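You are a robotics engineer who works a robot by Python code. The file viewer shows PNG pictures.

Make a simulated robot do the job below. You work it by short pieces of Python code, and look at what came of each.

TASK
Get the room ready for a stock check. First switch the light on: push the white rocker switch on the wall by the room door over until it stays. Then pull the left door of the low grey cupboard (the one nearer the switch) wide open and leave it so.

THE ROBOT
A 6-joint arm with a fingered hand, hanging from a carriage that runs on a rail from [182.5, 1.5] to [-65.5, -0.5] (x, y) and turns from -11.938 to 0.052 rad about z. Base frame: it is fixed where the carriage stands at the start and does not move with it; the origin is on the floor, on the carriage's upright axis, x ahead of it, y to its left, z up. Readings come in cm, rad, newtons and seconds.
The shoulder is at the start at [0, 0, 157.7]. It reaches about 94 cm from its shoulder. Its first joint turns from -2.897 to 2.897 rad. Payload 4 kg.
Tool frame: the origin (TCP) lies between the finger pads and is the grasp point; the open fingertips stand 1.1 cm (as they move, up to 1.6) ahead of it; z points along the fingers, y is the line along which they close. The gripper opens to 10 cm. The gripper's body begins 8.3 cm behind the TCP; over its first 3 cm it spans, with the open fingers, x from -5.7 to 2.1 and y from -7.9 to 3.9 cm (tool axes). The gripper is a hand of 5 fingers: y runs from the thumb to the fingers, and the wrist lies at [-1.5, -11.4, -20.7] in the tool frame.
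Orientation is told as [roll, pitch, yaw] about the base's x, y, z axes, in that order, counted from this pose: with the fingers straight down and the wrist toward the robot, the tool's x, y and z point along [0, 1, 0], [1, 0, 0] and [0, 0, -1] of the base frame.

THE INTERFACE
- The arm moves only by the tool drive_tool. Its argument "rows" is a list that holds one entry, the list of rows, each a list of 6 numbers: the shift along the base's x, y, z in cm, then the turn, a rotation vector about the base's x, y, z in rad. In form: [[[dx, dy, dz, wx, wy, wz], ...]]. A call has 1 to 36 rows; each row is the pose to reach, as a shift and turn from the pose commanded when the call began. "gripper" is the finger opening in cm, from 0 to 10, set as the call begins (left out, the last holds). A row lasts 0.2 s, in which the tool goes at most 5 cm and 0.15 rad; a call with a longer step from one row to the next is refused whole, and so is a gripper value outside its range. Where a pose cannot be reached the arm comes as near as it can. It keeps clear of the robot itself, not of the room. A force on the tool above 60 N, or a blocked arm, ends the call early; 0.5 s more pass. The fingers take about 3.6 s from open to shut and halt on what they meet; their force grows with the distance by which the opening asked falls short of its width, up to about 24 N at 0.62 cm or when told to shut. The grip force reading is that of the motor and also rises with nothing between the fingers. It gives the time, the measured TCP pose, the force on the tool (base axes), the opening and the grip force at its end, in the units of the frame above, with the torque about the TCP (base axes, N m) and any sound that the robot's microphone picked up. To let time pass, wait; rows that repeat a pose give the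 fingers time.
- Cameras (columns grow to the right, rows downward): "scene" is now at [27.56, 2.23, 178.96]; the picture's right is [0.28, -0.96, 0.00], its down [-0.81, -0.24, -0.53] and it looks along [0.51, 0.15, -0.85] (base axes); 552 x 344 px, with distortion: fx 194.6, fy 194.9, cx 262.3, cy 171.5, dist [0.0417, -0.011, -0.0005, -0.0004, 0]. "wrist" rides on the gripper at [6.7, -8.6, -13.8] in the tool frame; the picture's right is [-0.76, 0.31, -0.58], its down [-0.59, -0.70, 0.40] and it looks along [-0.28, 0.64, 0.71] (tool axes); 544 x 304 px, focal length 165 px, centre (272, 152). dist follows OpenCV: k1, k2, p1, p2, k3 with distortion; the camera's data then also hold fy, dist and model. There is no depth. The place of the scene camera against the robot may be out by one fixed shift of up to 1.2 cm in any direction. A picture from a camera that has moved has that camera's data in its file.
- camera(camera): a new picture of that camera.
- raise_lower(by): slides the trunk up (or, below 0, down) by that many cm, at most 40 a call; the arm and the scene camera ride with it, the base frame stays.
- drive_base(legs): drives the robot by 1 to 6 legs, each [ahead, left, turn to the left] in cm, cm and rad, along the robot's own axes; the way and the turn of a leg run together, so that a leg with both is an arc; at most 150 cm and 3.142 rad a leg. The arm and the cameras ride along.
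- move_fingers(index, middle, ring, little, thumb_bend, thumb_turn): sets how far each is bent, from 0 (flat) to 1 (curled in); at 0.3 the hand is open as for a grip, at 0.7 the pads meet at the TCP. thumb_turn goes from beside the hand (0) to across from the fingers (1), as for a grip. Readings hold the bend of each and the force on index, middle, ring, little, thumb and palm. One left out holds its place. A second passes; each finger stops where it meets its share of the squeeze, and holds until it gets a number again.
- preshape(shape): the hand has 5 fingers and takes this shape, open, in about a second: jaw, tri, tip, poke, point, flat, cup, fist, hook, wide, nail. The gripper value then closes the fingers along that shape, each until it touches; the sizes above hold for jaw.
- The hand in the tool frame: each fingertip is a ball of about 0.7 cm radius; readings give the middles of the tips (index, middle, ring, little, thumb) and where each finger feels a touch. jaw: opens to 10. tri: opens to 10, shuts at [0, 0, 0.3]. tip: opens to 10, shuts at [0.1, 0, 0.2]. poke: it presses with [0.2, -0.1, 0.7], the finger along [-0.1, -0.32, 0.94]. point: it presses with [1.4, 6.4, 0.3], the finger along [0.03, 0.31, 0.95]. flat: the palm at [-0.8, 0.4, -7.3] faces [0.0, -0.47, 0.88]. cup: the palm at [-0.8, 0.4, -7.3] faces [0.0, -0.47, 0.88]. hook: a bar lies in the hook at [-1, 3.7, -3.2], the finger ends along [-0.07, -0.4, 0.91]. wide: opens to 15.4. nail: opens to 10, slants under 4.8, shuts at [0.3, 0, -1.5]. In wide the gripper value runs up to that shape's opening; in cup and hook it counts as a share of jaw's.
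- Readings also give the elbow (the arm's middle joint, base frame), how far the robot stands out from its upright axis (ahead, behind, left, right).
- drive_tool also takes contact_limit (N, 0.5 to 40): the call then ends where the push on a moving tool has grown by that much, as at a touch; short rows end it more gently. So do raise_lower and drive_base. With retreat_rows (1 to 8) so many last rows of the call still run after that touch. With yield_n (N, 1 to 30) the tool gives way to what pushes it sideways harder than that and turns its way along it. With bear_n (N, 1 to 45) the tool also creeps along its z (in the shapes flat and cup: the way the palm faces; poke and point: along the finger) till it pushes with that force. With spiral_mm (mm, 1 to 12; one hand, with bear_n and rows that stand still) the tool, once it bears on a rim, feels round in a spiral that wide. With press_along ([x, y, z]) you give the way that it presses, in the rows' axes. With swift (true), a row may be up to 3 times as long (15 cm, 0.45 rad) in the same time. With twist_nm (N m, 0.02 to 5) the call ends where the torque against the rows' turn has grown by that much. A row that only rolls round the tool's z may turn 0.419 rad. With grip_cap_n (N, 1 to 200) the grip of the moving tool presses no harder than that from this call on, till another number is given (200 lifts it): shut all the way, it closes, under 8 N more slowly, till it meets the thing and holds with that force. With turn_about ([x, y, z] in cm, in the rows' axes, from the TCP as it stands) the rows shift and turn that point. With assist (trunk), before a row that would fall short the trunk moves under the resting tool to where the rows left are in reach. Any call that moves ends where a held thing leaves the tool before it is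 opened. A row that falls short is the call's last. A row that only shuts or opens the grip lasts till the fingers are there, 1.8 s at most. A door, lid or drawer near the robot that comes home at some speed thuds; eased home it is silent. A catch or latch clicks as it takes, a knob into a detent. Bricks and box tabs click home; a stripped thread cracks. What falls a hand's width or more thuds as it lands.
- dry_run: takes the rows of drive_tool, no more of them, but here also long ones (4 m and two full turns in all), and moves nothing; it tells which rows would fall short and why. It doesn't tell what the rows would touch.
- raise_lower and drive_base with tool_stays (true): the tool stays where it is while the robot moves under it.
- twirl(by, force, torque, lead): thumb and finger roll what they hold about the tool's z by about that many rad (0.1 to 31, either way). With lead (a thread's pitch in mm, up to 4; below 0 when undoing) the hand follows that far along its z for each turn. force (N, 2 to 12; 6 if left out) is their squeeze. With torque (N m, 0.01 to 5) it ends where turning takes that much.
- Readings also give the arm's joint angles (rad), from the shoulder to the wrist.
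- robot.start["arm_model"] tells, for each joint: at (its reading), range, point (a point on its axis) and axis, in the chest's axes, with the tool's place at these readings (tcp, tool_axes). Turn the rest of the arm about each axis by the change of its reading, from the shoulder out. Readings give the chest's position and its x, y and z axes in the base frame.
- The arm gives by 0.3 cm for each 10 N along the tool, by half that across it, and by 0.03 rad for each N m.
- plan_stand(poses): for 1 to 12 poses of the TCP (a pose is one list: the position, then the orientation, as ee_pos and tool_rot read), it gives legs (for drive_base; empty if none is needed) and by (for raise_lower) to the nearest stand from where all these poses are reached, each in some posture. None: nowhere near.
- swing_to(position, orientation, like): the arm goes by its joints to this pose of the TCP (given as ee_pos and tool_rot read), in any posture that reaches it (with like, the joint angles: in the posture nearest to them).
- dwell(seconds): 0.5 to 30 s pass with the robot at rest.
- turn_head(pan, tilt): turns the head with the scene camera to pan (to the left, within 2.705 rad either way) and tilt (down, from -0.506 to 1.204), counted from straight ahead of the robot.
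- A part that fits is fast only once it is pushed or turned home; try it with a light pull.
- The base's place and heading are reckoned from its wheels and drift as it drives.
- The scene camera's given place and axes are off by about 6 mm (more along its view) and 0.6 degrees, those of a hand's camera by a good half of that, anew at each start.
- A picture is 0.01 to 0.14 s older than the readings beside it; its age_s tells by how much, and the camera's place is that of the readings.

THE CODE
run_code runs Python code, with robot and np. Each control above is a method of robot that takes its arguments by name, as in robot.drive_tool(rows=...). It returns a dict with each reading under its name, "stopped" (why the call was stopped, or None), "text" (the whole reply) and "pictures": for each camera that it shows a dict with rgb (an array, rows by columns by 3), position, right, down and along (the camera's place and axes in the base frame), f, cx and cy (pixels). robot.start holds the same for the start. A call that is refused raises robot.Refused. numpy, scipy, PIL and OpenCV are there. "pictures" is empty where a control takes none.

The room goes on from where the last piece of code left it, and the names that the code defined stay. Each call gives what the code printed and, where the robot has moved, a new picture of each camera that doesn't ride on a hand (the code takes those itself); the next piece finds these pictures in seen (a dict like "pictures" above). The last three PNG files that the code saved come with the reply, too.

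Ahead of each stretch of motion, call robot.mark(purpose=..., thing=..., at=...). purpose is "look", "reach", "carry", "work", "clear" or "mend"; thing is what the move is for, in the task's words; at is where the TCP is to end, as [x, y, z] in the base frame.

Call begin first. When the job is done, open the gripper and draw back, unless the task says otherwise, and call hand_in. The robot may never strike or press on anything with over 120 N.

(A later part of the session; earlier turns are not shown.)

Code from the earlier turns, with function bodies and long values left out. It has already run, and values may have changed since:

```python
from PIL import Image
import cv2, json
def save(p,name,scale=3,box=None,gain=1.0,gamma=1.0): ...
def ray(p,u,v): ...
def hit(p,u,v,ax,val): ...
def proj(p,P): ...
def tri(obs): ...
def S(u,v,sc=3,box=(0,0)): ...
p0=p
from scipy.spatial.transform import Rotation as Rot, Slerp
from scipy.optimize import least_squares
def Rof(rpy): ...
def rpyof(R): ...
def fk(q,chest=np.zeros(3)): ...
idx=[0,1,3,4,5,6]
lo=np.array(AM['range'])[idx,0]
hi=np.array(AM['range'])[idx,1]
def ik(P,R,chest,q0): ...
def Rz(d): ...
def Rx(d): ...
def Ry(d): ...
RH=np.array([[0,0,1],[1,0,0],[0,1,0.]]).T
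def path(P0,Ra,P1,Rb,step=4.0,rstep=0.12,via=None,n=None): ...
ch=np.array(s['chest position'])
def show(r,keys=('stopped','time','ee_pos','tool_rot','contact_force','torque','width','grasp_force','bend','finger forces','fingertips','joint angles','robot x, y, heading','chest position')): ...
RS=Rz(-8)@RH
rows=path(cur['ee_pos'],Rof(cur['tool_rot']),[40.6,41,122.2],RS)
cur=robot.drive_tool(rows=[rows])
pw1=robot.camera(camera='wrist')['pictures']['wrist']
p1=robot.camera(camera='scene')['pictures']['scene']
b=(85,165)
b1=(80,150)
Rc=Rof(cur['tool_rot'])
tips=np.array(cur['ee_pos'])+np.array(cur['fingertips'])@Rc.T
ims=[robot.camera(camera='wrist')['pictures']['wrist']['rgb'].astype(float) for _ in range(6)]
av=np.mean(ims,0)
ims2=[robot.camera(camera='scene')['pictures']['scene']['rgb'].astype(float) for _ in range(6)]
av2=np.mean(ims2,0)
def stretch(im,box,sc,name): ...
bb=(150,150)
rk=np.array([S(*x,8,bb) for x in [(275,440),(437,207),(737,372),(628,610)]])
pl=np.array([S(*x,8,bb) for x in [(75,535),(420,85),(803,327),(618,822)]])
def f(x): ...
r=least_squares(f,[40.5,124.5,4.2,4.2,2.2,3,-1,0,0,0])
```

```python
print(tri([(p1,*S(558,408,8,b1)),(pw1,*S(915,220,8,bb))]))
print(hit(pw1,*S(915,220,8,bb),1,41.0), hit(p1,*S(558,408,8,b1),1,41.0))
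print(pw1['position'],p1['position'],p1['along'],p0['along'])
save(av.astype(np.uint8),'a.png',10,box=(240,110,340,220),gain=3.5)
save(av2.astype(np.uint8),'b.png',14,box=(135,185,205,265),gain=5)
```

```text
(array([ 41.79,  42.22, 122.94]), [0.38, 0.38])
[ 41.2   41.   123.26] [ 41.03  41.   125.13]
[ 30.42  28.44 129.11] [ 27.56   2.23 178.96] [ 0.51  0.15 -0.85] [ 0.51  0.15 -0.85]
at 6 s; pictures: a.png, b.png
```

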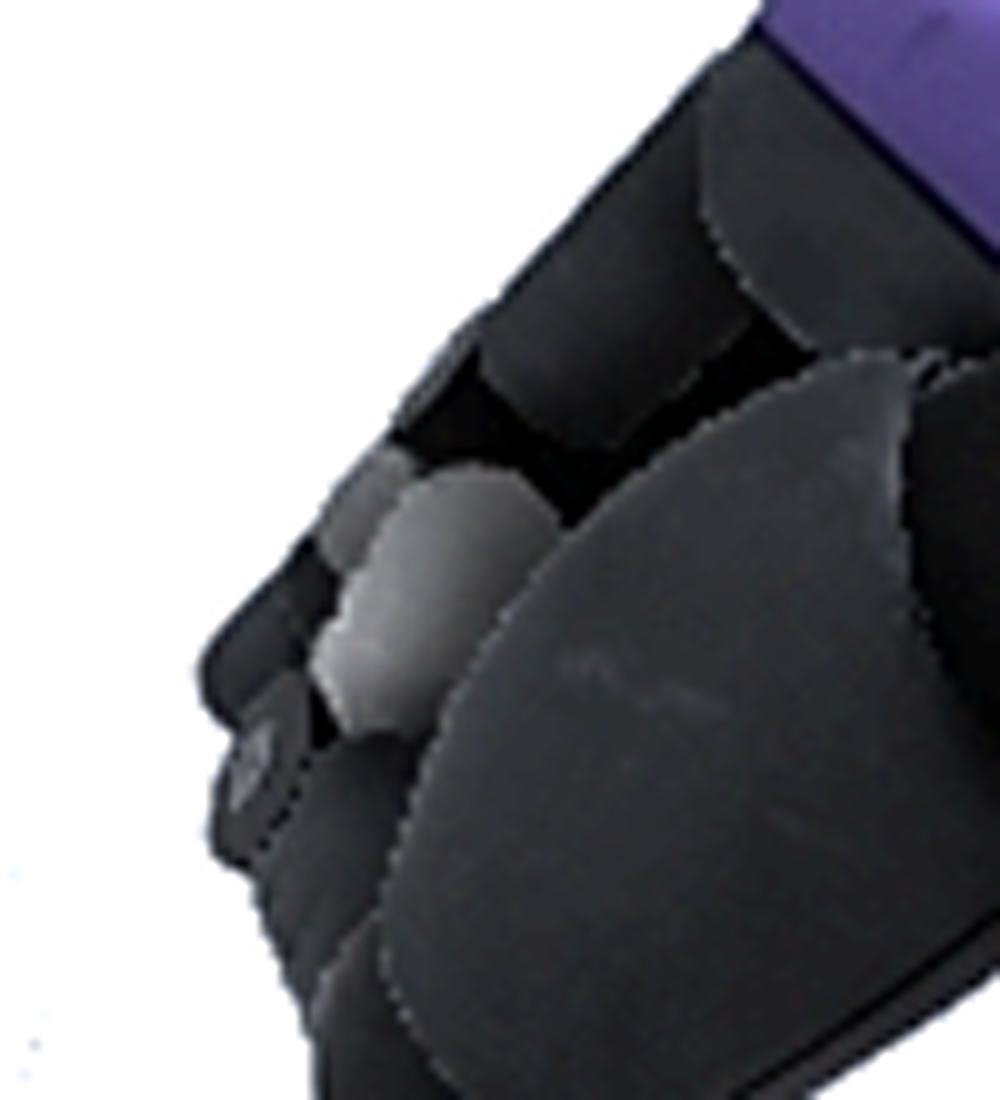

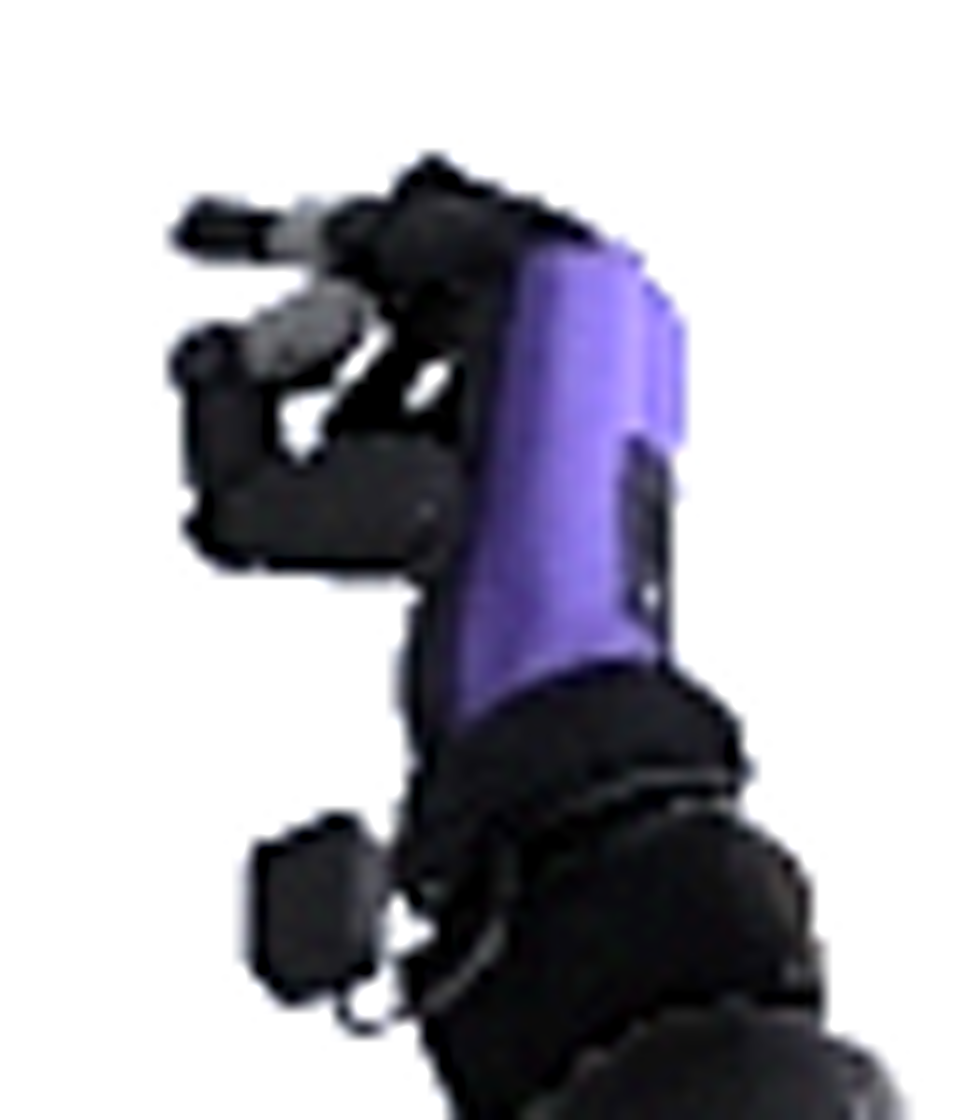

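```python
robot.mark(purpose='work',thing='white rocker switch',at=[40.1,49.8,121.9])
cur=robot.drive_tool(rows=[[[-0.2,1.5,-0.12,0,0,0],[-0.5,4,-0.32,0,0,0],[-0.6,5.5,-0.4,0,0,0]]])
show(cur,('stopped','ee_pos','contact_force'))
cur=robot.drive_tool(rows=[[[0,0.25*i,0,0,0,0] for i in range(1,21)]],contact_limit=8)
print(cur['text'])
pw2=robot.camera(camera='wrist')['pictures']['wrist']
save(pw2,'a.png',3)
```

```text
stopped None
ee_pos [40.0, 46.42, 121.9]
contact_force [0.4, -0.6, -0.8]
time: 9.8
ee_pos: [40.08, 48.05, 121.72]
tool_rot: [1.571, 0.004, -0.144]
contact_force: [-0.2, -3.0, 0.6]
torque: [0.04, -0.04, -0.04]
width: 0.0
grasp_force: 0.1
shape: poke
bend: [0.73, 0.91, 0.94, 0.95, 1.0, 1.0]
finger forces: [2.9, 0.0, 0.1, 0.1, 0.1, 0.0]
fingertips: [[0.28, 0.09, 0.04], [-0.91, -1.14, -3.19], [-2.32, -1.64, -4.02], [-3.37, -1.64, -4.7], [0.72, -0.31, -3.92]]
touch: [[0.47, 0.44, 0.77], -, -, -, -]
joint angles: [-0.866, 0.065, 0.0, 1.6, 0.086, -0.096, 1.567]
elbow: [4.0, 4.36, 120.99]
joints allow a turn about the tool's z of: [1.047, -1.222]
trunk travel left (down, up): [-53.0, 7.0]
robot x, y, heading: [-0.42, 0.29, 0.003]
stands out: [43.8, 10.0, 49.0, 10.0]
chest position: [-0.03, -0.13, 157.73]
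chest axes: [[1.0, 0.0002, 0.0], [-0.0002, 1.0, -0.0003], [0.0, 0.0003, 1.0]]
head pan, tilt: [0.286, 1.007]
heard: click
stopped in row 10: the force on the tool changed by as much as was asked; the commanded pose now lies on the row's line, as far along as the tool got
at 10 s; pictures: scene, a.png
```

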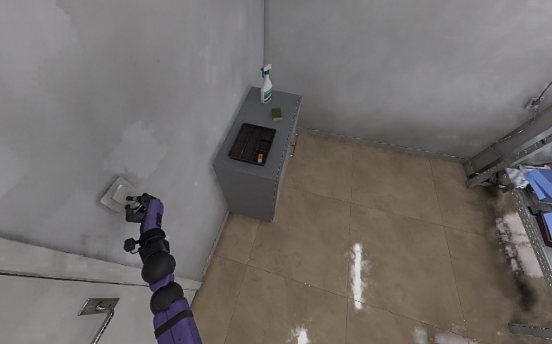

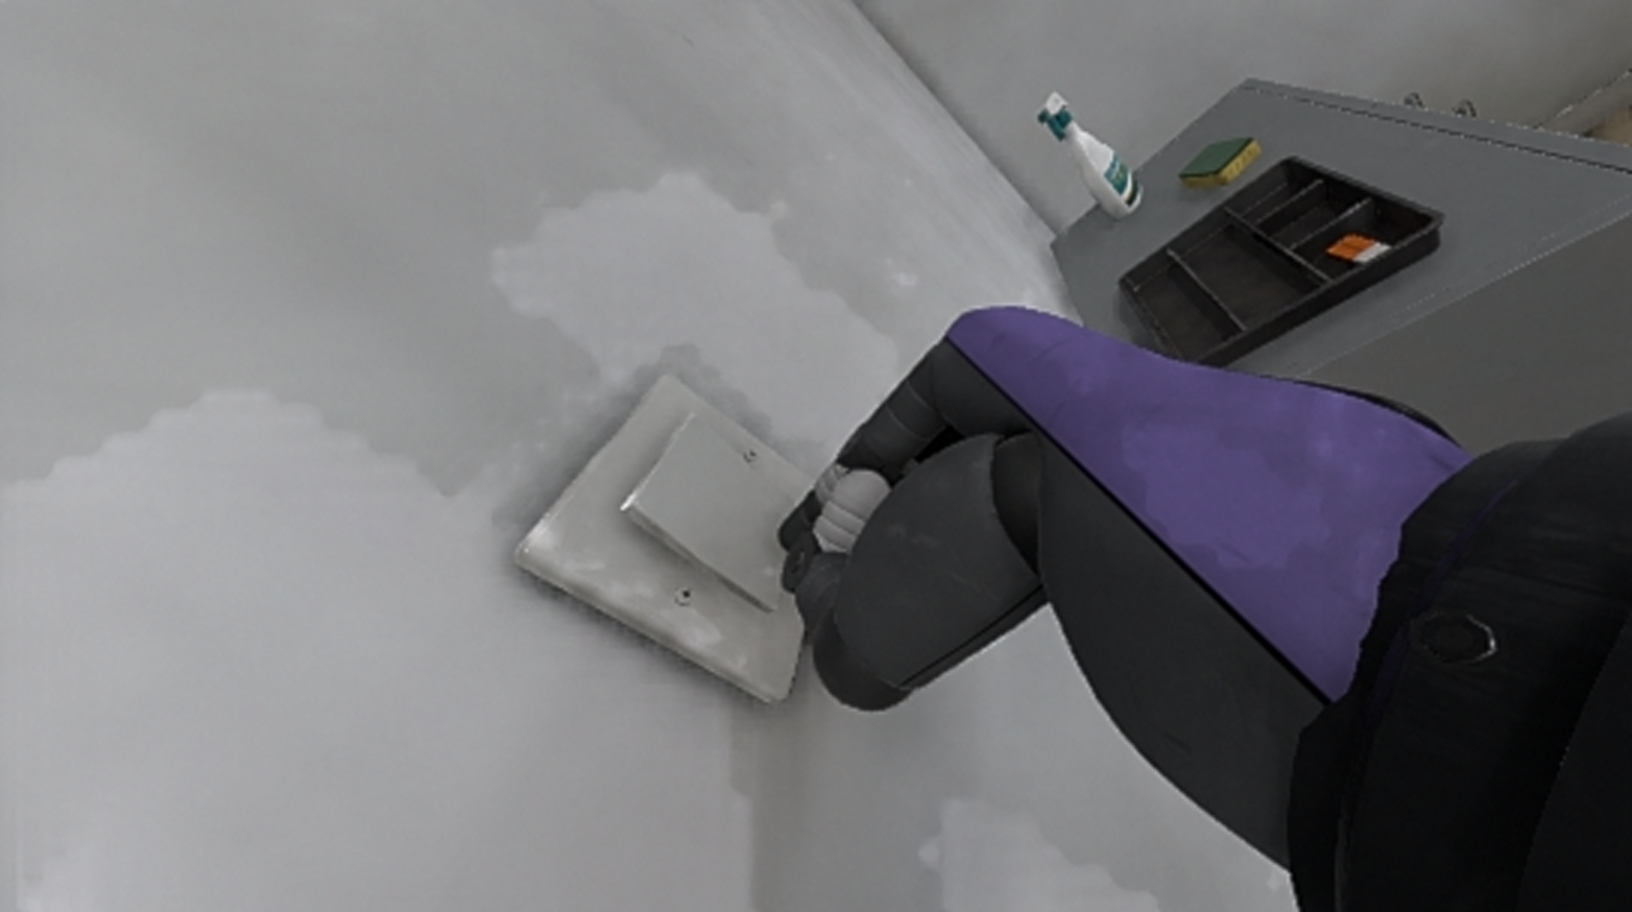

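```python
p2=seen['scene']
save(p2,'a.png',3,gain=1.3)
H=np.array([84,8.5,67.5]);G=np.array([119,4.8,68.5])
def arc(th,yaw0=0,pit=0,H=H,G=G):
    return H+Rz(-th)@(G-H), Rz(-th)@Rz(yaw0)@Rx(-pit)@RH
def boxd(P,lo_,hi_): return np.linalg.norm(np.maximum(0,np.maximum(np.array(lo_)-P,P-np.array(hi_))),axis=1).min()
def clear(pts,th):
    L=np.concatenate([np.linspace(pts[a],pts[b_],8) for a,b_ in((1,3),(3,4),(4,5))])
    d1=boxd(L,[83.5,8,0],[164,52,81])
    Ld=(L-H)@Rz(th).T+H
    return min(d1,boxd(Ld,[83.5,8,0],[124,10,81]))
res=[]
for yaw0 in (0,-12):
 for cx in (55,60,65,70,75,80):
  for cz in (106,112,118,124):
    chs=np.array([cx,0.5,cz]);q=np.array([0.5,0.4,0,1,-1,0.3,1.5]);m=9;em=0;cl=99;Q=[]
    for th in range(0,101,10):
        P,R=arc(th,yaw0);q,e=ik(P,R,chs,q);Q.append(q)
        m=min(m,(q[idx]-lo).min(),(hi-q[idx]).min());em=max(em,e);cl=min(cl,clear(fk(q,chs)[2],th))
    print(yaw0,cx,cz,round(m,2),round(em,2),round(cl,1),Q[0][idx],Q[-1][idx])
```

```text
0 55 106 0.0 15.33 17.1 [ 0.44  0.84  0.26 -1.33  0.09  1.11] [ 2.27 -0.59  2.07 -1.45  0.01  1.48]
0 55 112 0.01 4.72 18.3 [ 0.43  0.77  0.26 -1.28  0.09  1.05] [ 2.27 -0.54  1.81 -1.46  0.04  1.27]
0 55 118 0.0 7.52 20.3 [ 0.43  0.71  0.26 -1.21  0.1   0.99] [ 2.27 -0.45  1.51 -1.47  0.06  1.06]
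0 55 124 0.0 10.52 19.3 [ 0.41  0.65  0.26 -1.14  0.11  0.94] [ 2.25 -0.32  1.13 -1.47  0.1   0.81]
0 60 106 0.0 3.49 12.9 [ 0.49  0.7   0.5  -1.42  0.06  1.2 ] [ 2.32 -0.53  2.05 -1.47  0.01  1.52]
0 60 112 0.0 10.25 14.0 [ 0.48  0.72  0.26 -1.38  0.08  1.  ] [ 2.32 -0.48  1.79 -1.47  0.02  1.31]
0 60 118 0.0 5.33 15.7 [ 0.48  0.66  0.26 -1.31  0.08  0.94] [ 2.32 -0.41  1.51 -1.47  0.03  1.1 ]
0 60 124 0.0 8.43 19.0 [ 0.47  0.61  0.26 -1.24  0.09  0.88] [ 2.32 -0.29  1.16 -1.47  0.05  0.87]
0 65 106 0.0 6.87 8.9 [ 0.54  0.46  0.96 -1.46  0.02  1.42] [ 2.37 -0.47  2.01 -1.47  0.01  1.55]
0 65 112 0.0 6.9 9.8 [ 0.54  0.63  0.38 -1.47  0.06  1.01] [ 2.37 -0.43  1.78 -1.47  0.01  1.35]
0 65 118 0.0 6.93 11.2 [ 0.54  0.61  0.26 -1.41  0.06  0.88] [ 2.37 -0.36  1.51 -1.47  0.01  1.14]
0 65 124 0.0 6.94 14.7 [ 0.53  0.56  0.26 -1.33  0.06  0.82] [ 2.39 -0.26  1.18 -1.47 -0.    0.92]
0 70 106 0.0 10.0 4.9 [ 0.58  0.28  1.27 -1.47  0.    1.55] [ 2.42 -0.4   1.98 -1.47  0.02  1.57]
0 70 112 0.0 10.02 5.6 [ 0.58  0.34  0.95 -1.47  0.02  1.29] [ 2.43 -0.37  1.75 -1.47  0.    1.38]
0 70 118 0.0 10.0 7.0 [ 0.59  0.51  0.37 -1.47  0.04  0.89] [ 2.44 -0.31  1.49 -1.47 -0.02  1.18]
0 70 124 0.0 9.87 11.0 [ 0.6   0.51  0.25 -1.43  0.02  0.76] [ 2.46 -0.21  1.17 -1.47 -0.05  0.95]
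0 75 106 0.0 12.81 1.1 [ 0.62  0.12  1.49 -1.47  0.    1.61] [ 2.49 -0.34  1.93 -1.47  0.03  1.6 ]
0 75 112 0.0 12.84 1.7 [ 0.62  0.16  1.22 -1.47  0.01  1.38] [ 2.49 -0.31  1.71 -1.47 -0.01  1.4 ]
0 75 118 0.0 12.76 3.2 [ 0.63  0.25  0.85 -1.47  0.01  1.1 ] [ 2.51 -0.25  1.46 -1.47 -0.04  1.2 ]
0 75 124 0.0 12.46 8.2 [ 0.66  0.47  0.22 -1.47 -0.01  0.68] [ 2.54 -0.14  1.12 -1.47 -0.09  0.96]
0 80 106 0.0 15.29 0.0 [ 0.66 -0.02  1.65 -1.47  0.01  1.63] [ 2.56 -0.26  1.87 -1.47  0.03  1.62]
0 80 112 0.0 15.33 0.0 [ 0.67  0.01  1.41 -1.47  0.    1.42] [ 2.56 -0.24  1.66 -1.47 -0.01  1.42]
0 80 118 0.0 15.18 0.0 [ 0.67  0.08  1.11 -1.47 -0.01  1.18] [ 2.58 -0.18  1.4  -1.47 -0.06  1.21]
0 80 124 0.0 14.64 6.8 [ 0.69  0.28  0.52 -1.47 -0.03  0.8 ] [ 2.62 -0.03  0.98 -1.47 -0.14  0.92]
-12 55 106 0.33 0.0 18.3 [ 0.41  0.57  0.79 -1.14  0.09  1.38] [ 1.16 -0.76  2.15 -0.14  0.18  1.55]
-12 55 112 0.25 1.25 19.5 [ 0.41  0.71  0.29 -1.16  0.23  1.05] [ 1.26 -0.7   1.94 -0.24  0.33  1.49]
-12 55 118 0.25 4.25 19.1 [ 0.4   0.65  0.28 -1.09  0.24  1.01] [ 1.64 -0.61  1.67 -0.67  0.41  1.26]
-12 55 124 0.25 7.44 17.7 [ 0.38  0.6   0.28 -1.02  0.26  0.98] [ 0.95 -0.52  1.43  0.11  0.65  1.64]
-12 60 106 0.0 2.16 7.3 [ 0.46  0.39  1.1  -1.18  0.03  1.49] [ 2.5  -0.67  2.09 -1.47  0.02  1.42]
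-12 60 112 0.0 2.18 9.0 [ 0.46  0.49  0.69 -1.2   0.15  1.21] [ 2.5  -0.61  1.83 -1.47  0.04  1.22]
-12 60 118 0.0 2.23 11.8 [ 0.46  0.6   0.29 -1.2   0.24  0.94] [ 2.49 -0.52  1.53 -1.47  0.06  1.02]
-12 60 124 0.0 5.46 16.3 [ 0.44  0.55  0.29 -1.13  0.25  0.9 ] [ 2.47 -0.39  1.17 -1.47  0.09  0.79]
-12 65 106 0.0 5.02 4.3 [ 0.52  0.25  1.32 -1.24  0.    1.57] [ 2.53 -0.58  2.06 -1.47  0.01  1.48]
-12 65 112 0.0 5.05 5.7 [ 0.52  0.3   1.01 -1.25  0.08  1.33] [ 2.53 -0.53  1.81 -1.47  0.02  1.28]
-12 65 118 0.0 6.33 7.9 [ 0.52  0.54  0.3  -1.31  0.22  0.87] [ 2.53 -0.45  1.53 -1.47  0.03  1.08]
-12 65 124 0.0 5.19 12.5 [ 0.51  0.49  0.29 -1.23  0.23  0.83] [ 2.53 -0.34  1.19 -1.47  0.04  0.85]
-12 70 106 0.0 7.67 1.1 [ 0.59  0.12  1.49 -1.31 -0.01  1.61] [ 2.58 -0.5   2.03 -1.47  0.01  1.53]
-12 70 112 0.0 7.7 2.2 [ 0.6   0.16  1.21 -1.32  0.05  1.38] [ 2.58 -0.46  1.79 -1.47  0.01  1.33]
-12 70 118 0.0 7.73 4.2 [ 0.6   0.28  0.78 -1.34  0.13  1.07] [ 2.58 -0.39  1.52 -1.47  0.01  1.13]
-12 70 124 0.0 7.73 9.2 [ 0.59  0.43  0.29 -1.34  0.19  0.75] [ 2.6  -0.29  1.2  -1.47 -0.01  0.91]
-12 75 106 0.0 10.05 0.0 [ 0.69  0.01  1.63 -1.41 -0.01  1.64] [ 2.63 -0.42  1.98 -1.47  0.02  1.57]
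-12 75 112 0.0 10.08 0.0 [ 0.69  0.04  1.36 -1.41  0.03  1.4 ] [ 2.63 -0.38  1.76 -1.47  0.    1.37]
-12 75 118 0.0 10.06 0.8 [ 0.69  0.14  0.99 -1.42  0.07  1.13] [ 2.64 -0.32  1.5  -1.47 -0.02  1.17]
-12 75 124 0.0 9.94 6.5 [ 0.69  0.38  0.28 -1.45  0.13  0.67] [ 2.67 -0.22  1.18 -1.47 -0.05  0.95]
-12 80 106 0.0 12.11 0.0 [ 0.78 -0.11  1.76 -1.47 -0.    1.65] [ 2.69 -0.33  1.93 -1.47  0.02  1.6 ]
-12 80 112 0.0 12.15 0.0 [ 0.78 -0.08  1.5  -1.47  0.01  1.42] [ 2.69 -0.3   1.71 -1.47 -0.    1.4 ]
-12 80 118 0.0 12.07 0.1 [ 0.78 -0.01  1.18 -1.47  0.03  1.17] [ 2.7  -0.24  1.45 -1.47 -0.04  1.2 ]
-12 80 124 0.0 11.79 4.5 [ 0.77  0.13  0.72 -1.47  0.05  0.85] [ 2.73 -0.14  1.11 -1.47 -0.09  0.96]
at 10 s; pictures: a.png
```

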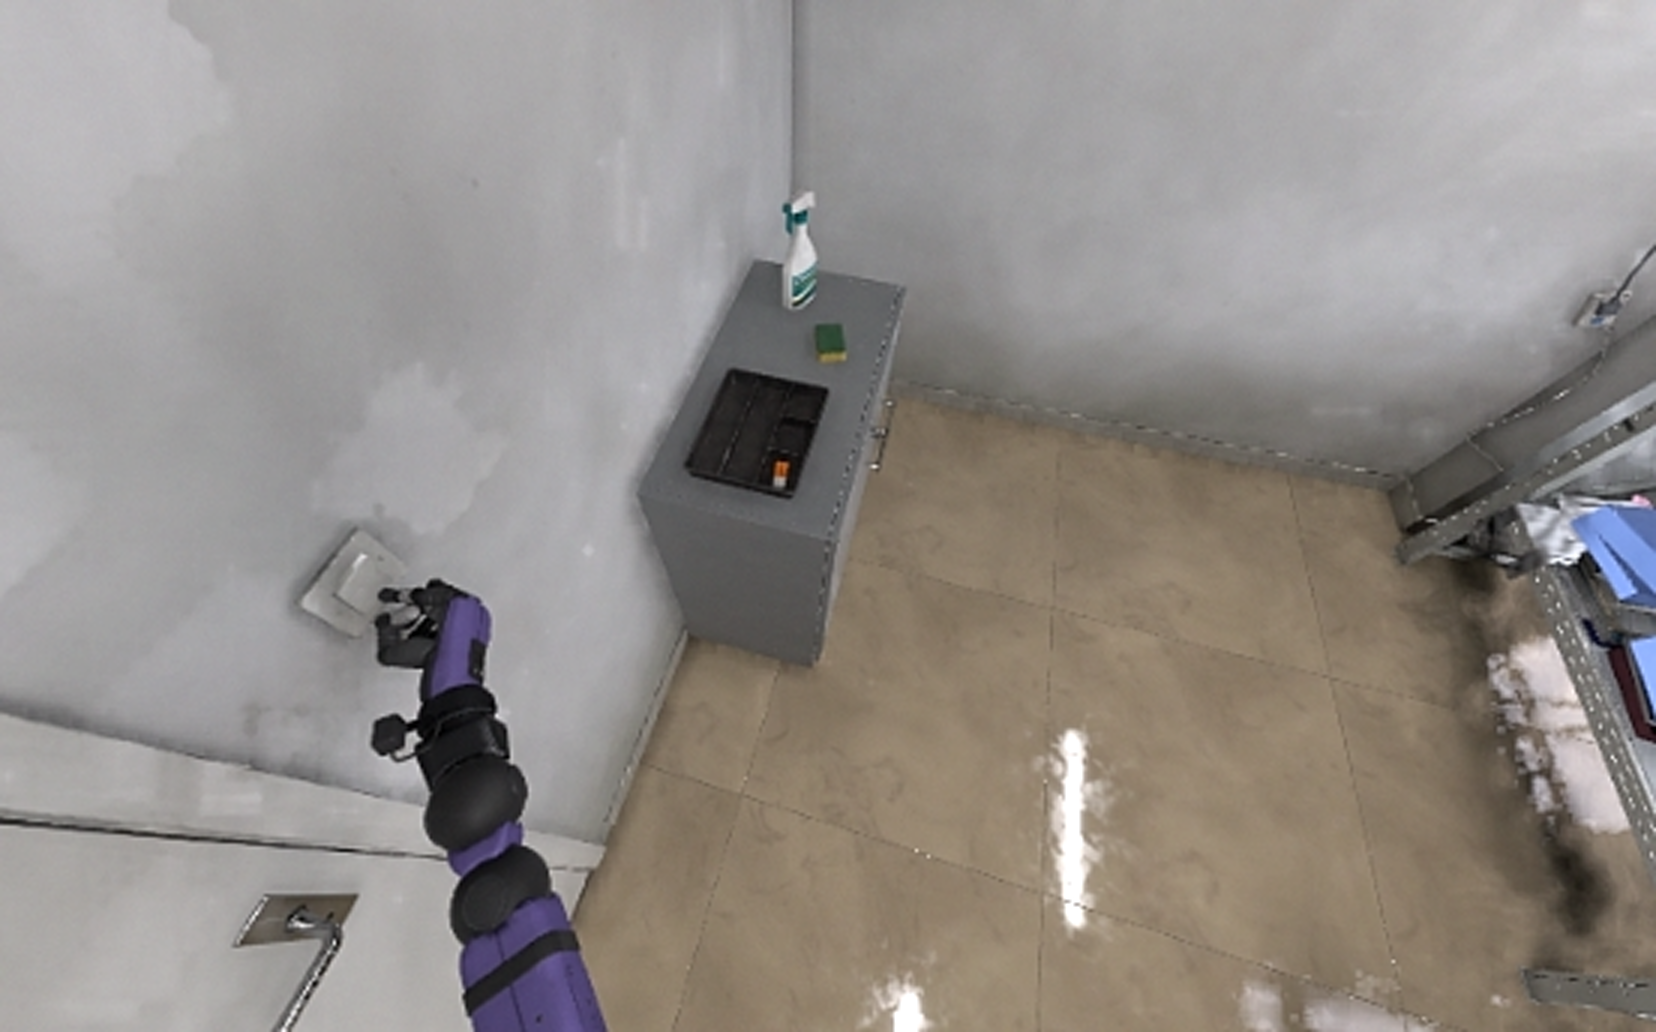

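```python
G=np.array([119.2,5.3,69.2]);H=np.array([84,8.0,69.2])
for yaw0,cx in ((-12,54),(-15,53),(-15,52),(-18,51)):
    chs=np.array([cx,0.4,105.5]);q=np.array([0.5,0.4,0,1,-1,0.3,1.5]);print(yaw0,cx)
    for th in list(range(0,70,15))+list(range(70,111,5)):
        P,R=arc(th,yaw0,0,H,G);q,e=ik(P,R,chs,q);pts=fk(q,chs)[2]
        print('  ',th,q[idx],round(e,2),round(clear(pts,th),1),pts[3],pts[4])
RG=Rz(-15)@RH
rows=path(cur['ee_pos'],Rof(cur['tool_rot']),[62,-8,121.4],RG,via=[40,20,121.6])
print(len(rows),robot.dry_run(rows=[rows])['text'])
q=np.array(cur['joint angles'])
for r_ in rows:
    q,e=ik(np.array(cur['ee_pos'])+r_[:3],Rot.from_rotvec(r_[3:]).as_matrix()@Rof(cur['tool_rot']),ch,q)
print(q,e)
```

```text
-12 54
   0 [ 0.39  0.59  0.8  -1.11  0.08  1.4 ] 0.0 18.3 [75.89 -8.65 76.68] [ 97.92 -17.75  68.34]
   15 [ 0.52  0.38  1.15 -0.97  0.02  1.54] 0.0 20.6 [69.11 -8.16 72.48] [ 90.71 -20.4   67.85]
   30 [ 0.64  0.2   1.42 -0.83 -0.03  1.61] 0.0 20.6 [62.93 -6.21 69.89] [ 83.13 -21.17  67.43]
   45 [ 0.76  0.02  1.65 -0.69 -0.07  1.63] 0.0 20.6 [57.27 -2.68 68.47] [ 75.63 -19.98  67.12]
   60 [ 0.87 -0.17  1.84 -0.54 -0.09  1.62] 0.0 20.6 [52.34  2.35 68.28] [ 68.68 -16.86  67.03]
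   70 [ 0.93 -0.3   1.95 -0.42 -0.07  1.6 ] 0.0 20.6 [49.53  6.39 68.95] [ 64.6  -13.8   67.15]
   75 [ 0.96 -0.37  2.   -0.36 -0.05  1.59] 0.0 20.6 [48.26  8.53 69.55] [ 62.77 -12.02  67.27]
   80 [ 0.97 -0.44  2.05 -0.29 -0.03  1.58] 0.0 20.6 [47.02 10.68 70.32] [ 61.1  -10.08  67.44]
   85 [ 0.98 -0.51  2.09 -0.21 -0.    1.57] 0.0 20.6 [45.73 12.77 71.29] [59.61 -8.01 67.66]
   90 [ 0.96 -0.58  2.12 -0.11  0.03  1.57] 0.0 20.6 [44.16 14.6  72.43] [58.31 -5.83 67.93]
   95 [ 0.89 -0.65  2.15  0.06  0.07  1.57] 0.0 20.6 [41.63 15.55 73.73] [57.22 -3.55 68.24]
   100 [ 0.59 -0.72  2.17  0.45  0.1   1.62] 0.0 20.6 [36.04 12.32 75.05] [56.36 -1.17 68.5 ]
   105 [-0.35 -0.74  2.15  1.47  0.02  1.73] 0.29 20.4 [33.08 -7.24 75.57] [55.66  1.   67.82]
   110 [-0.28 -0.75  2.15  1.47  0.02  1.75] 2.89 19.3 [32.3  -5.94 75.83] [55.27  0.77 67.76]
-15 53
   0 [ 0.37  0.56  0.85 -1.04  0.08  1.43] 0.0 18.1 [74.3  -7.88 76.02] [ 96.73 -16.59  68.33]
   15 [ 0.48  0.37  1.18 -0.89  0.02  1.55] 0.0 19.7 [67.85 -7.4  72.18] [ 89.87 -18.98  67.82]
   30 [ 0.59  0.19  1.44 -0.73 -0.04  1.61] 0.0 19.7 [61.84 -5.55 69.75] [ 82.69 -19.59  67.38]
   45 [ 0.69  0.01  1.66 -0.57 -0.08  1.62] 0.0 19.7 [56.19 -2.25 68.42] [ 75.61 -18.33  67.07]
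   60 [ 0.77 -0.17  1.84 -0.39 -0.09  1.61] 0.0 19.7 [51.02  2.33 68.3 ] [ 69.09 -15.26  67.  ]
   70 [ 0.8  -0.3   1.95 -0.24 -0.07  1.59] 0.0 19.7 [47.77  5.81 68.96] [ 65.28 -12.3   67.12]
   75 [ 0.8  -0.37  2.   -0.16 -0.06  1.58] 0.0 19.7 [46.13  7.53 69.53] [ 63.58 -10.58  67.25]
   80 [ 0.79 -0.44  2.04 -0.06 -0.04  1.57] 0.0 19.7 [44.38  9.1  70.26] [62.03 -8.72 67.42]
   85 [ 0.75 -0.5   2.08  0.07 -0.01  1.57] 0.0 19.7 [42.36 10.31 71.14] [60.66 -6.74 67.63]
   90 [ 0.66 -0.56  2.11  0.24  0.02  1.58] 0.0 19.7 [39.85 10.67 72.13] [59.46 -4.65 67.86]
   95 [ 0.48 -0.62  2.14  0.51  0.05  1.6 ] 0.0 19.7 [36.55  9.01 73.14] [58.46 -2.46 68.06]
   100 [ 0.13 -0.66  2.15  0.96  0.05  1.64] 0.0 19.7 [33.29  2.88 73.92] [57.67 -0.19 68.08]
   105 [-0.3  -0.67  2.14  1.47  0.01  1.68] 0.46 19.6 [33.69 -5.6  74.15] [57.02  1.64 67.78]
   110 [-0.24 -0.69  2.14  1.47  0.02  1.69] 3.09 18.6 [32.79 -4.57 74.54] [56.4   1.23 67.73]
-15 52
   0 [ 0.36  0.6   0.77 -1.04  0.1   1.4 ] 0.0 18.3 [74.56 -8.18 77.06] [ 96.77 -16.62  68.48]
   15 [ 0.47  0.4   1.13 -0.87  0.03  1.54] 0.0 19.7 [67.8  -7.68 72.69] [ 89.87 -18.98  67.91]
   30 [ 0.58  0.21  1.4  -0.72 -0.03  1.6 ] 0.0 19.7 [61.64 -5.88 70.01] [ 82.69 -19.58  67.43]
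   45 [ 0.67  0.03  1.63 -0.55 -0.08  1.62] 0.0 19.7 [55.86 -2.66 68.52] [ 75.61 -18.33  67.09]
   60 [ 0.74 -0.16  1.82 -0.36 -0.09  1.61] 0.0 19.7 [50.5   1.78 68.25] [ 69.09 -15.26  66.98]
   70 [ 0.76 -0.28  1.94 -0.2  -0.08  1.59] 0.0 19.7 [47.07  5.11 68.82] [ 65.28 -12.3   67.09]
   75 [ 0.76 -0.35  1.98 -0.11 -0.06  1.58] 0.0 19.7 [45.32  6.73 69.35] [ 63.58 -10.58  67.2 ]
   80 [ 0.74 -0.42  2.03 -0.   -0.04  1.57] 0.0 19.7 [43.45  8.17 70.03] [62.04 -8.72 67.36]
   85 [ 0.69 -0.48  2.07  0.13 -0.02  1.57] 0.0 19.7 [41.34  9.19 70.85] [60.66 -6.74 67.56]
   90 [ 0.59 -0.54  2.1   0.31  0.01  1.57] 0.0 19.7 [38.81  9.32 71.76] [59.46 -4.65 67.77]
   95 [ 0.42 -0.6   2.13  0.58  0.03  1.59] 0.0 19.7 [35.78  7.58 72.68] [58.46 -2.46 67.96]
   100 [ 0.1  -0.63  2.14  0.98  0.04  1.63] 0.0 19.7 [33.12  2.37 73.38] [57.65 -0.19 67.99]
   105 [-0.3  -0.65  2.13  1.47  0.01  1.65] 0.18 19.7 [33.53 -5.28 73.59] [57.02  1.94 67.76]
   110 [-0.24 -0.67  2.13  1.47  0.01  1.67] 2.86 18.8 [32.59 -4.38 74.  ] [56.34  1.46 67.72]
-18 51
   0 [ 0.34  0.58  0.82 -0.96  0.1   1.43] 0.0 18.1 [73.04 -7.4  76.43] [ 95.63 -15.4   68.47]
   15 [ 0.44  0.38  1.16 -0.79  0.02  1.55] 0.0 18.8 [66.63 -6.95 72.44] [ 89.11 -17.52  67.88]
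   30 [ 0.53  0.2   1.41 -0.62 -0.04  1.6 ] 0.0 18.8 [60.66 -5.27 69.92] [ 82.33 -17.98  67.39]
   45 [ 0.61  0.03  1.63 -0.43 -0.08  1.61] 0.0 18.8 [54.95 -2.34 68.5 ] [ 75.68 -16.68  67.05]
   60 [ 0.65 -0.15  1.82 -0.21 -0.1   1.59] 0.0 18.8 [49.49  1.54 68.24] [ 69.59 -13.68  66.95]
   70 [ 0.64 -0.27  1.93 -0.03 -0.08  1.57] 0.0 18.8 [45.86  4.24 68.75] [ 66.04 -10.84  67.06]
   75 [ 0.62 -0.33  1.97  0.08 -0.07  1.57] 0.0 18.8 [43.96  5.41 69.21] [64.47 -9.19 67.17]
   80 [ 0.58 -0.39  2.02  0.21 -0.05  1.56] 0.0 18.8 [41.96  6.27 69.78] [63.04 -7.42 67.31]
   85 [ 0.5  -0.45  2.05  0.37 -0.03  1.56] 0.0 18.8 [39.8   6.56 70.45] [61.77 -5.53 67.47]
   90 [ 0.39 -0.5   2.08  0.57 -0.01  1.57] 0.0 18.8 [37.51  5.89 71.15] [60.67 -3.54 67.64]
   95 [ 0.21 -0.54  2.1   0.84  0.01  1.58] 0.0 18.8 [35.37  3.71 71.79] [59.75 -1.46 67.76]
   100 [-0.04 -0.57  2.11  1.17  0.01  1.6 ] 0.0 18.8 [34.18 -0.21 72.21] [59.02  0.69 67.78]
   105 [-0.25 -0.58  2.11  1.47  0.    1.61] 0.55 18.7 [34.35 -3.89 72.39] [58.38  2.3  67.71]
   110 [-0.2  -0.61  2.12  1.47  0.01  1.63] 3.24 18.0 [33.26 -3.2  72.88] [57.47  1.71 67.67]
20 every row is in reach
fingertips at the last pose, as now bent (base frame): [[62.1, -7.9, 121.8], [60.0, -10.7, 120.5], [59.3, -11.4, 119.0], [59.2, -12.1, 118.0], [60.7, -11.6, 122.2]]
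[ 0.65  0.72  0.    0.51 -1.32  0.09  1.25] 4.4105788492554107e-11
at 10 s; pictures: scene
```

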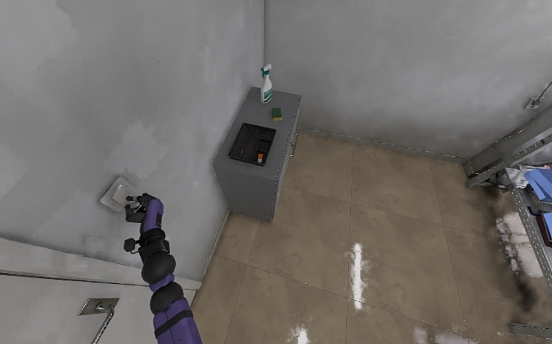

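```python
robot.mark(purpose='clear',thing='white rocker switch',at=[58,-5,121.4])
rows=path(cur['ee_pos'],Rof(cur['tool_rot']),[58,-5,121.4],RG,via=[40,22,121.6])
cur=robot.drive_tool(rows=[rows])
print(cur['text'])
p3=robot.camera(camera='scene')['pictures']['scene']
pw3=robot.camera(camera='wrist')['pictures']['wrist']
save(p3,'a.png',14,box=(85,165,150,222),gain=1.4)
save(pw3,'b.png',3)
```

```text
time: 14.1
ee_pos: [57.9, -4.86, 121.46]
tool_rot: [1.574, -0.004, -0.257]
contact_force: [-0.3, 0.1, -0.4]
torque: [0.0, 0.02, -0.03]
width: 0.0
grasp_force: 0.0
shape: poke
bend: [0.72, 0.91, 0.94, 0.95, 1.0, 1.0]
finger forces: [0.1, 0.0, 0.1, 0.0, 0.0, 0.0]
fingertips: [[0.39, 0.21, -0.03], [-0.91, -1.14, -3.19], [-2.32, -1.64, -4.02], [-3.37, -1.64, -4.7], [0.72, -0.31, -3.92]]
joint angles: [0.648, 0.466, 0.0, 1.004, -1.318, 0.03, 1.471]
elbow: [16.11, -12.0, 126.11]
joints allow a turn about the tool's z of: [0.524, -0.175]
trunk travel left (down, up): [-53.0, 7.0]
robot x, y, heading: [-0.42, 0.29, 0.003]
stands out: [61.3, 9.9, 9.9, 32.3]
chest position: [-0.04, -0.1, 157.73]
chest axes: [[1.0, 0.0, -0.0002], [0.0, 1.0, 0.0001], [0.0002, -0.0001, 1.0]]
head pan, tilt: [0.286, 1.007]
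at 14 s; pictures: scene, a.png, b.png
```

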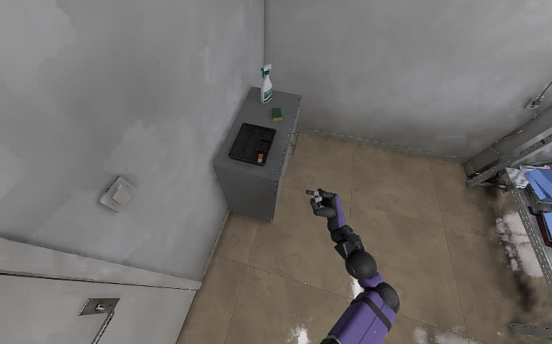

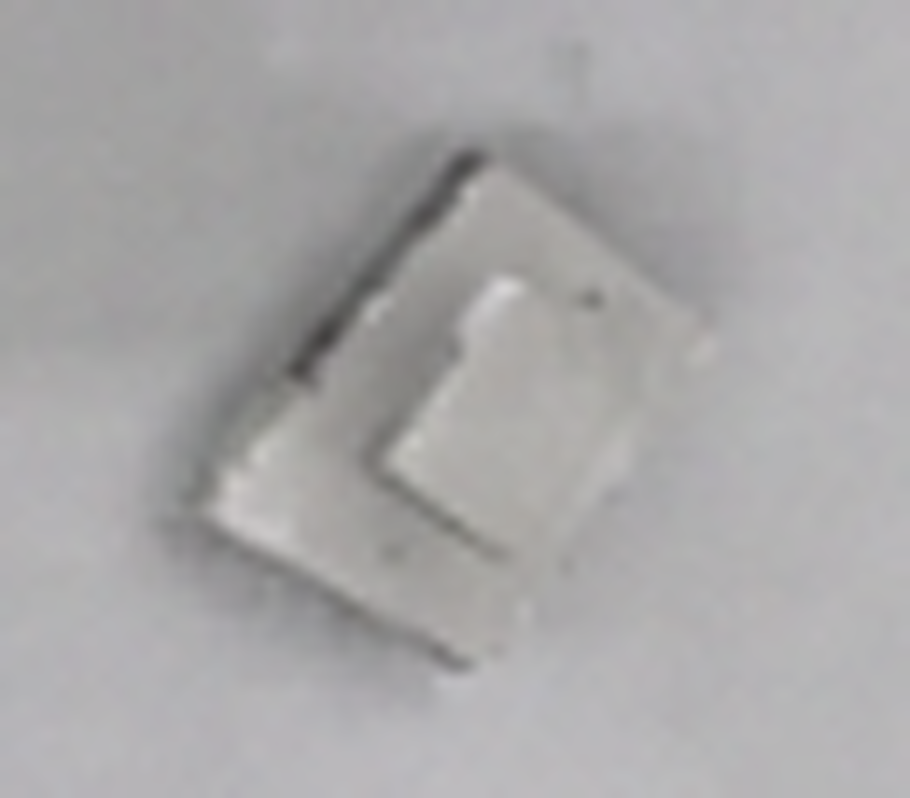

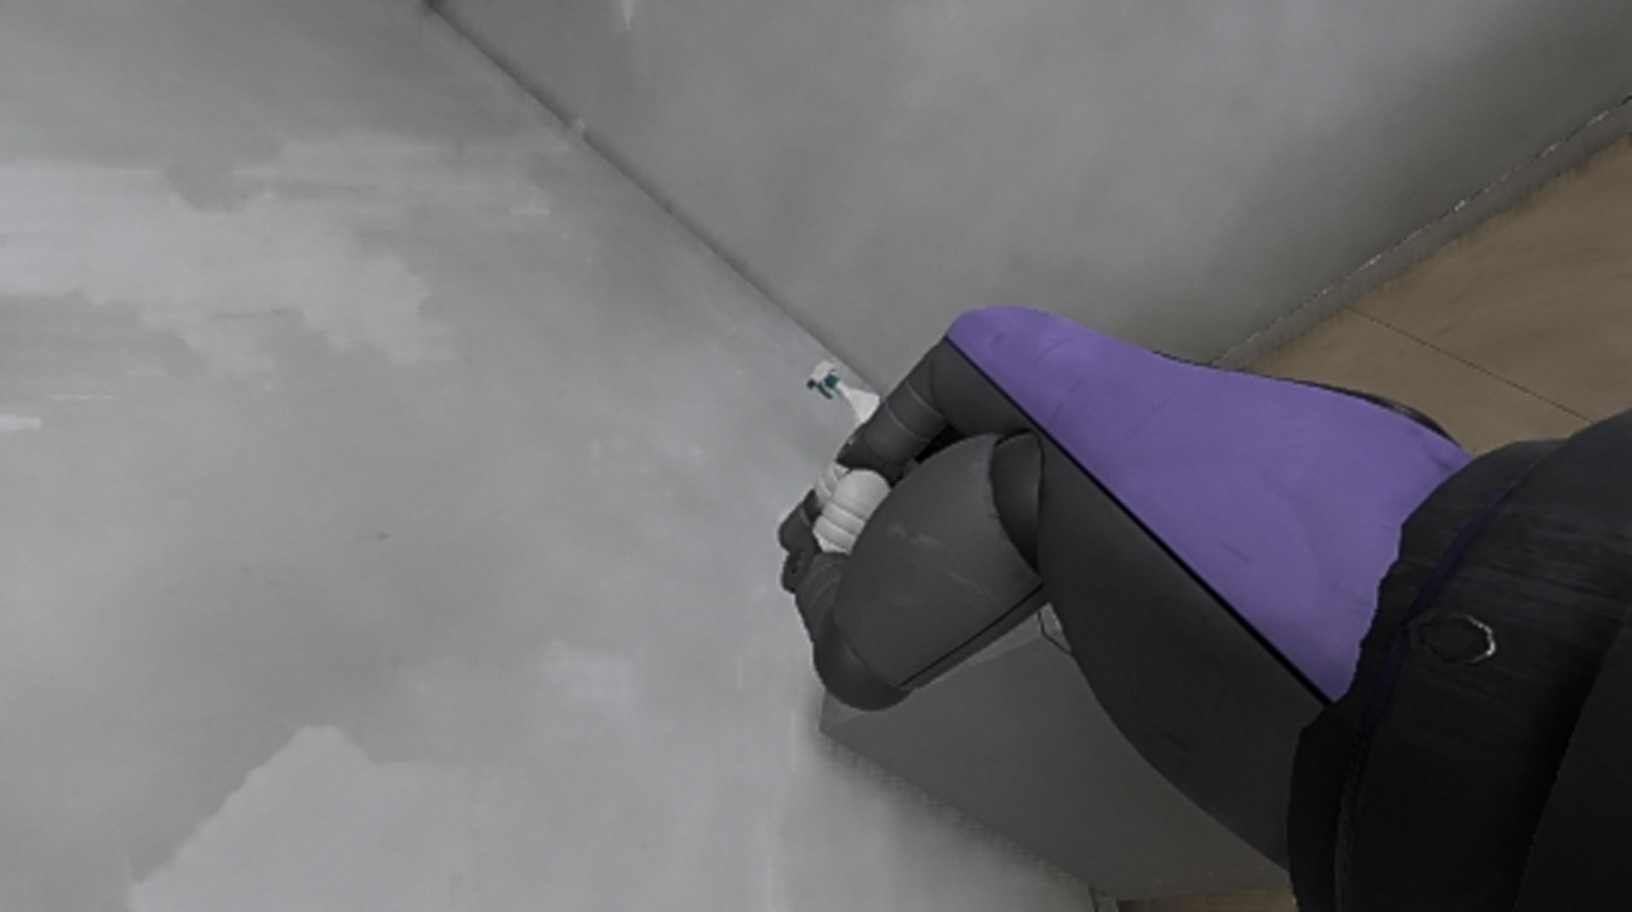

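```python
robot.mark(purpose='reach',thing='handle of the left cupboard door',at=[111,-4.5,69.3])
cur=robot.drive_base(legs=[[53,0,0]]);show(cur,('stopped','time','ee_pos','robot x, y, heading','chest position'))
p4=robot.camera(camera='scene')['pictures']['scene']
cur=robot.preshape(shape='jaw')
cur=robot.raise_lower(by=-40);show(cur)
p5=robot.camera(camera='scene')['pictures']['scene']
pw5=robot.camera(camera='wrist')['pictures']['wrist']
save(p5,'a.png',3);save(pw5,'b.png',3)
```

```text
stopped None
time 17.3
ee_pos [110.32, -3.8, 121.42]
robot x, y, heading [52.52, 0.67, 0.009]
chest position [52.43, 0.32, 157.79]
stopped None
time 23.5
ee_pos [110.44, -3.79, 81.41]
tool_rot [1.574, -0.004, -0.248]
contact_force [-0.3, 0.1, -0.3]
torque [-0.02, 0.01, 0.01]
width 10.0
grasp_force 0.0
bend [0.3, 0.3, 0.3, 0.3, 0.28, 0.98]
finger forces [0.1, 0.0, 0.0, 0.0, 0.1, 0.0]
fingertips [[0.65, 5.57, 0.01], [-1.05, 5.68, 0.34], [-2.77, 5.63, 0.01], [-4.32, 5.33, -2.08], [0.0, -5.72, 0.29]]
joint angles [0.646, 0.464, 0.0, 1.009, -1.314, 0.03, 1.475]
robot x, y, heading [52.56, 0.67, 0.009]
chest position [52.49, 0.32, 117.85]
at 24 s; pictures: scene, a.png, b.png
```

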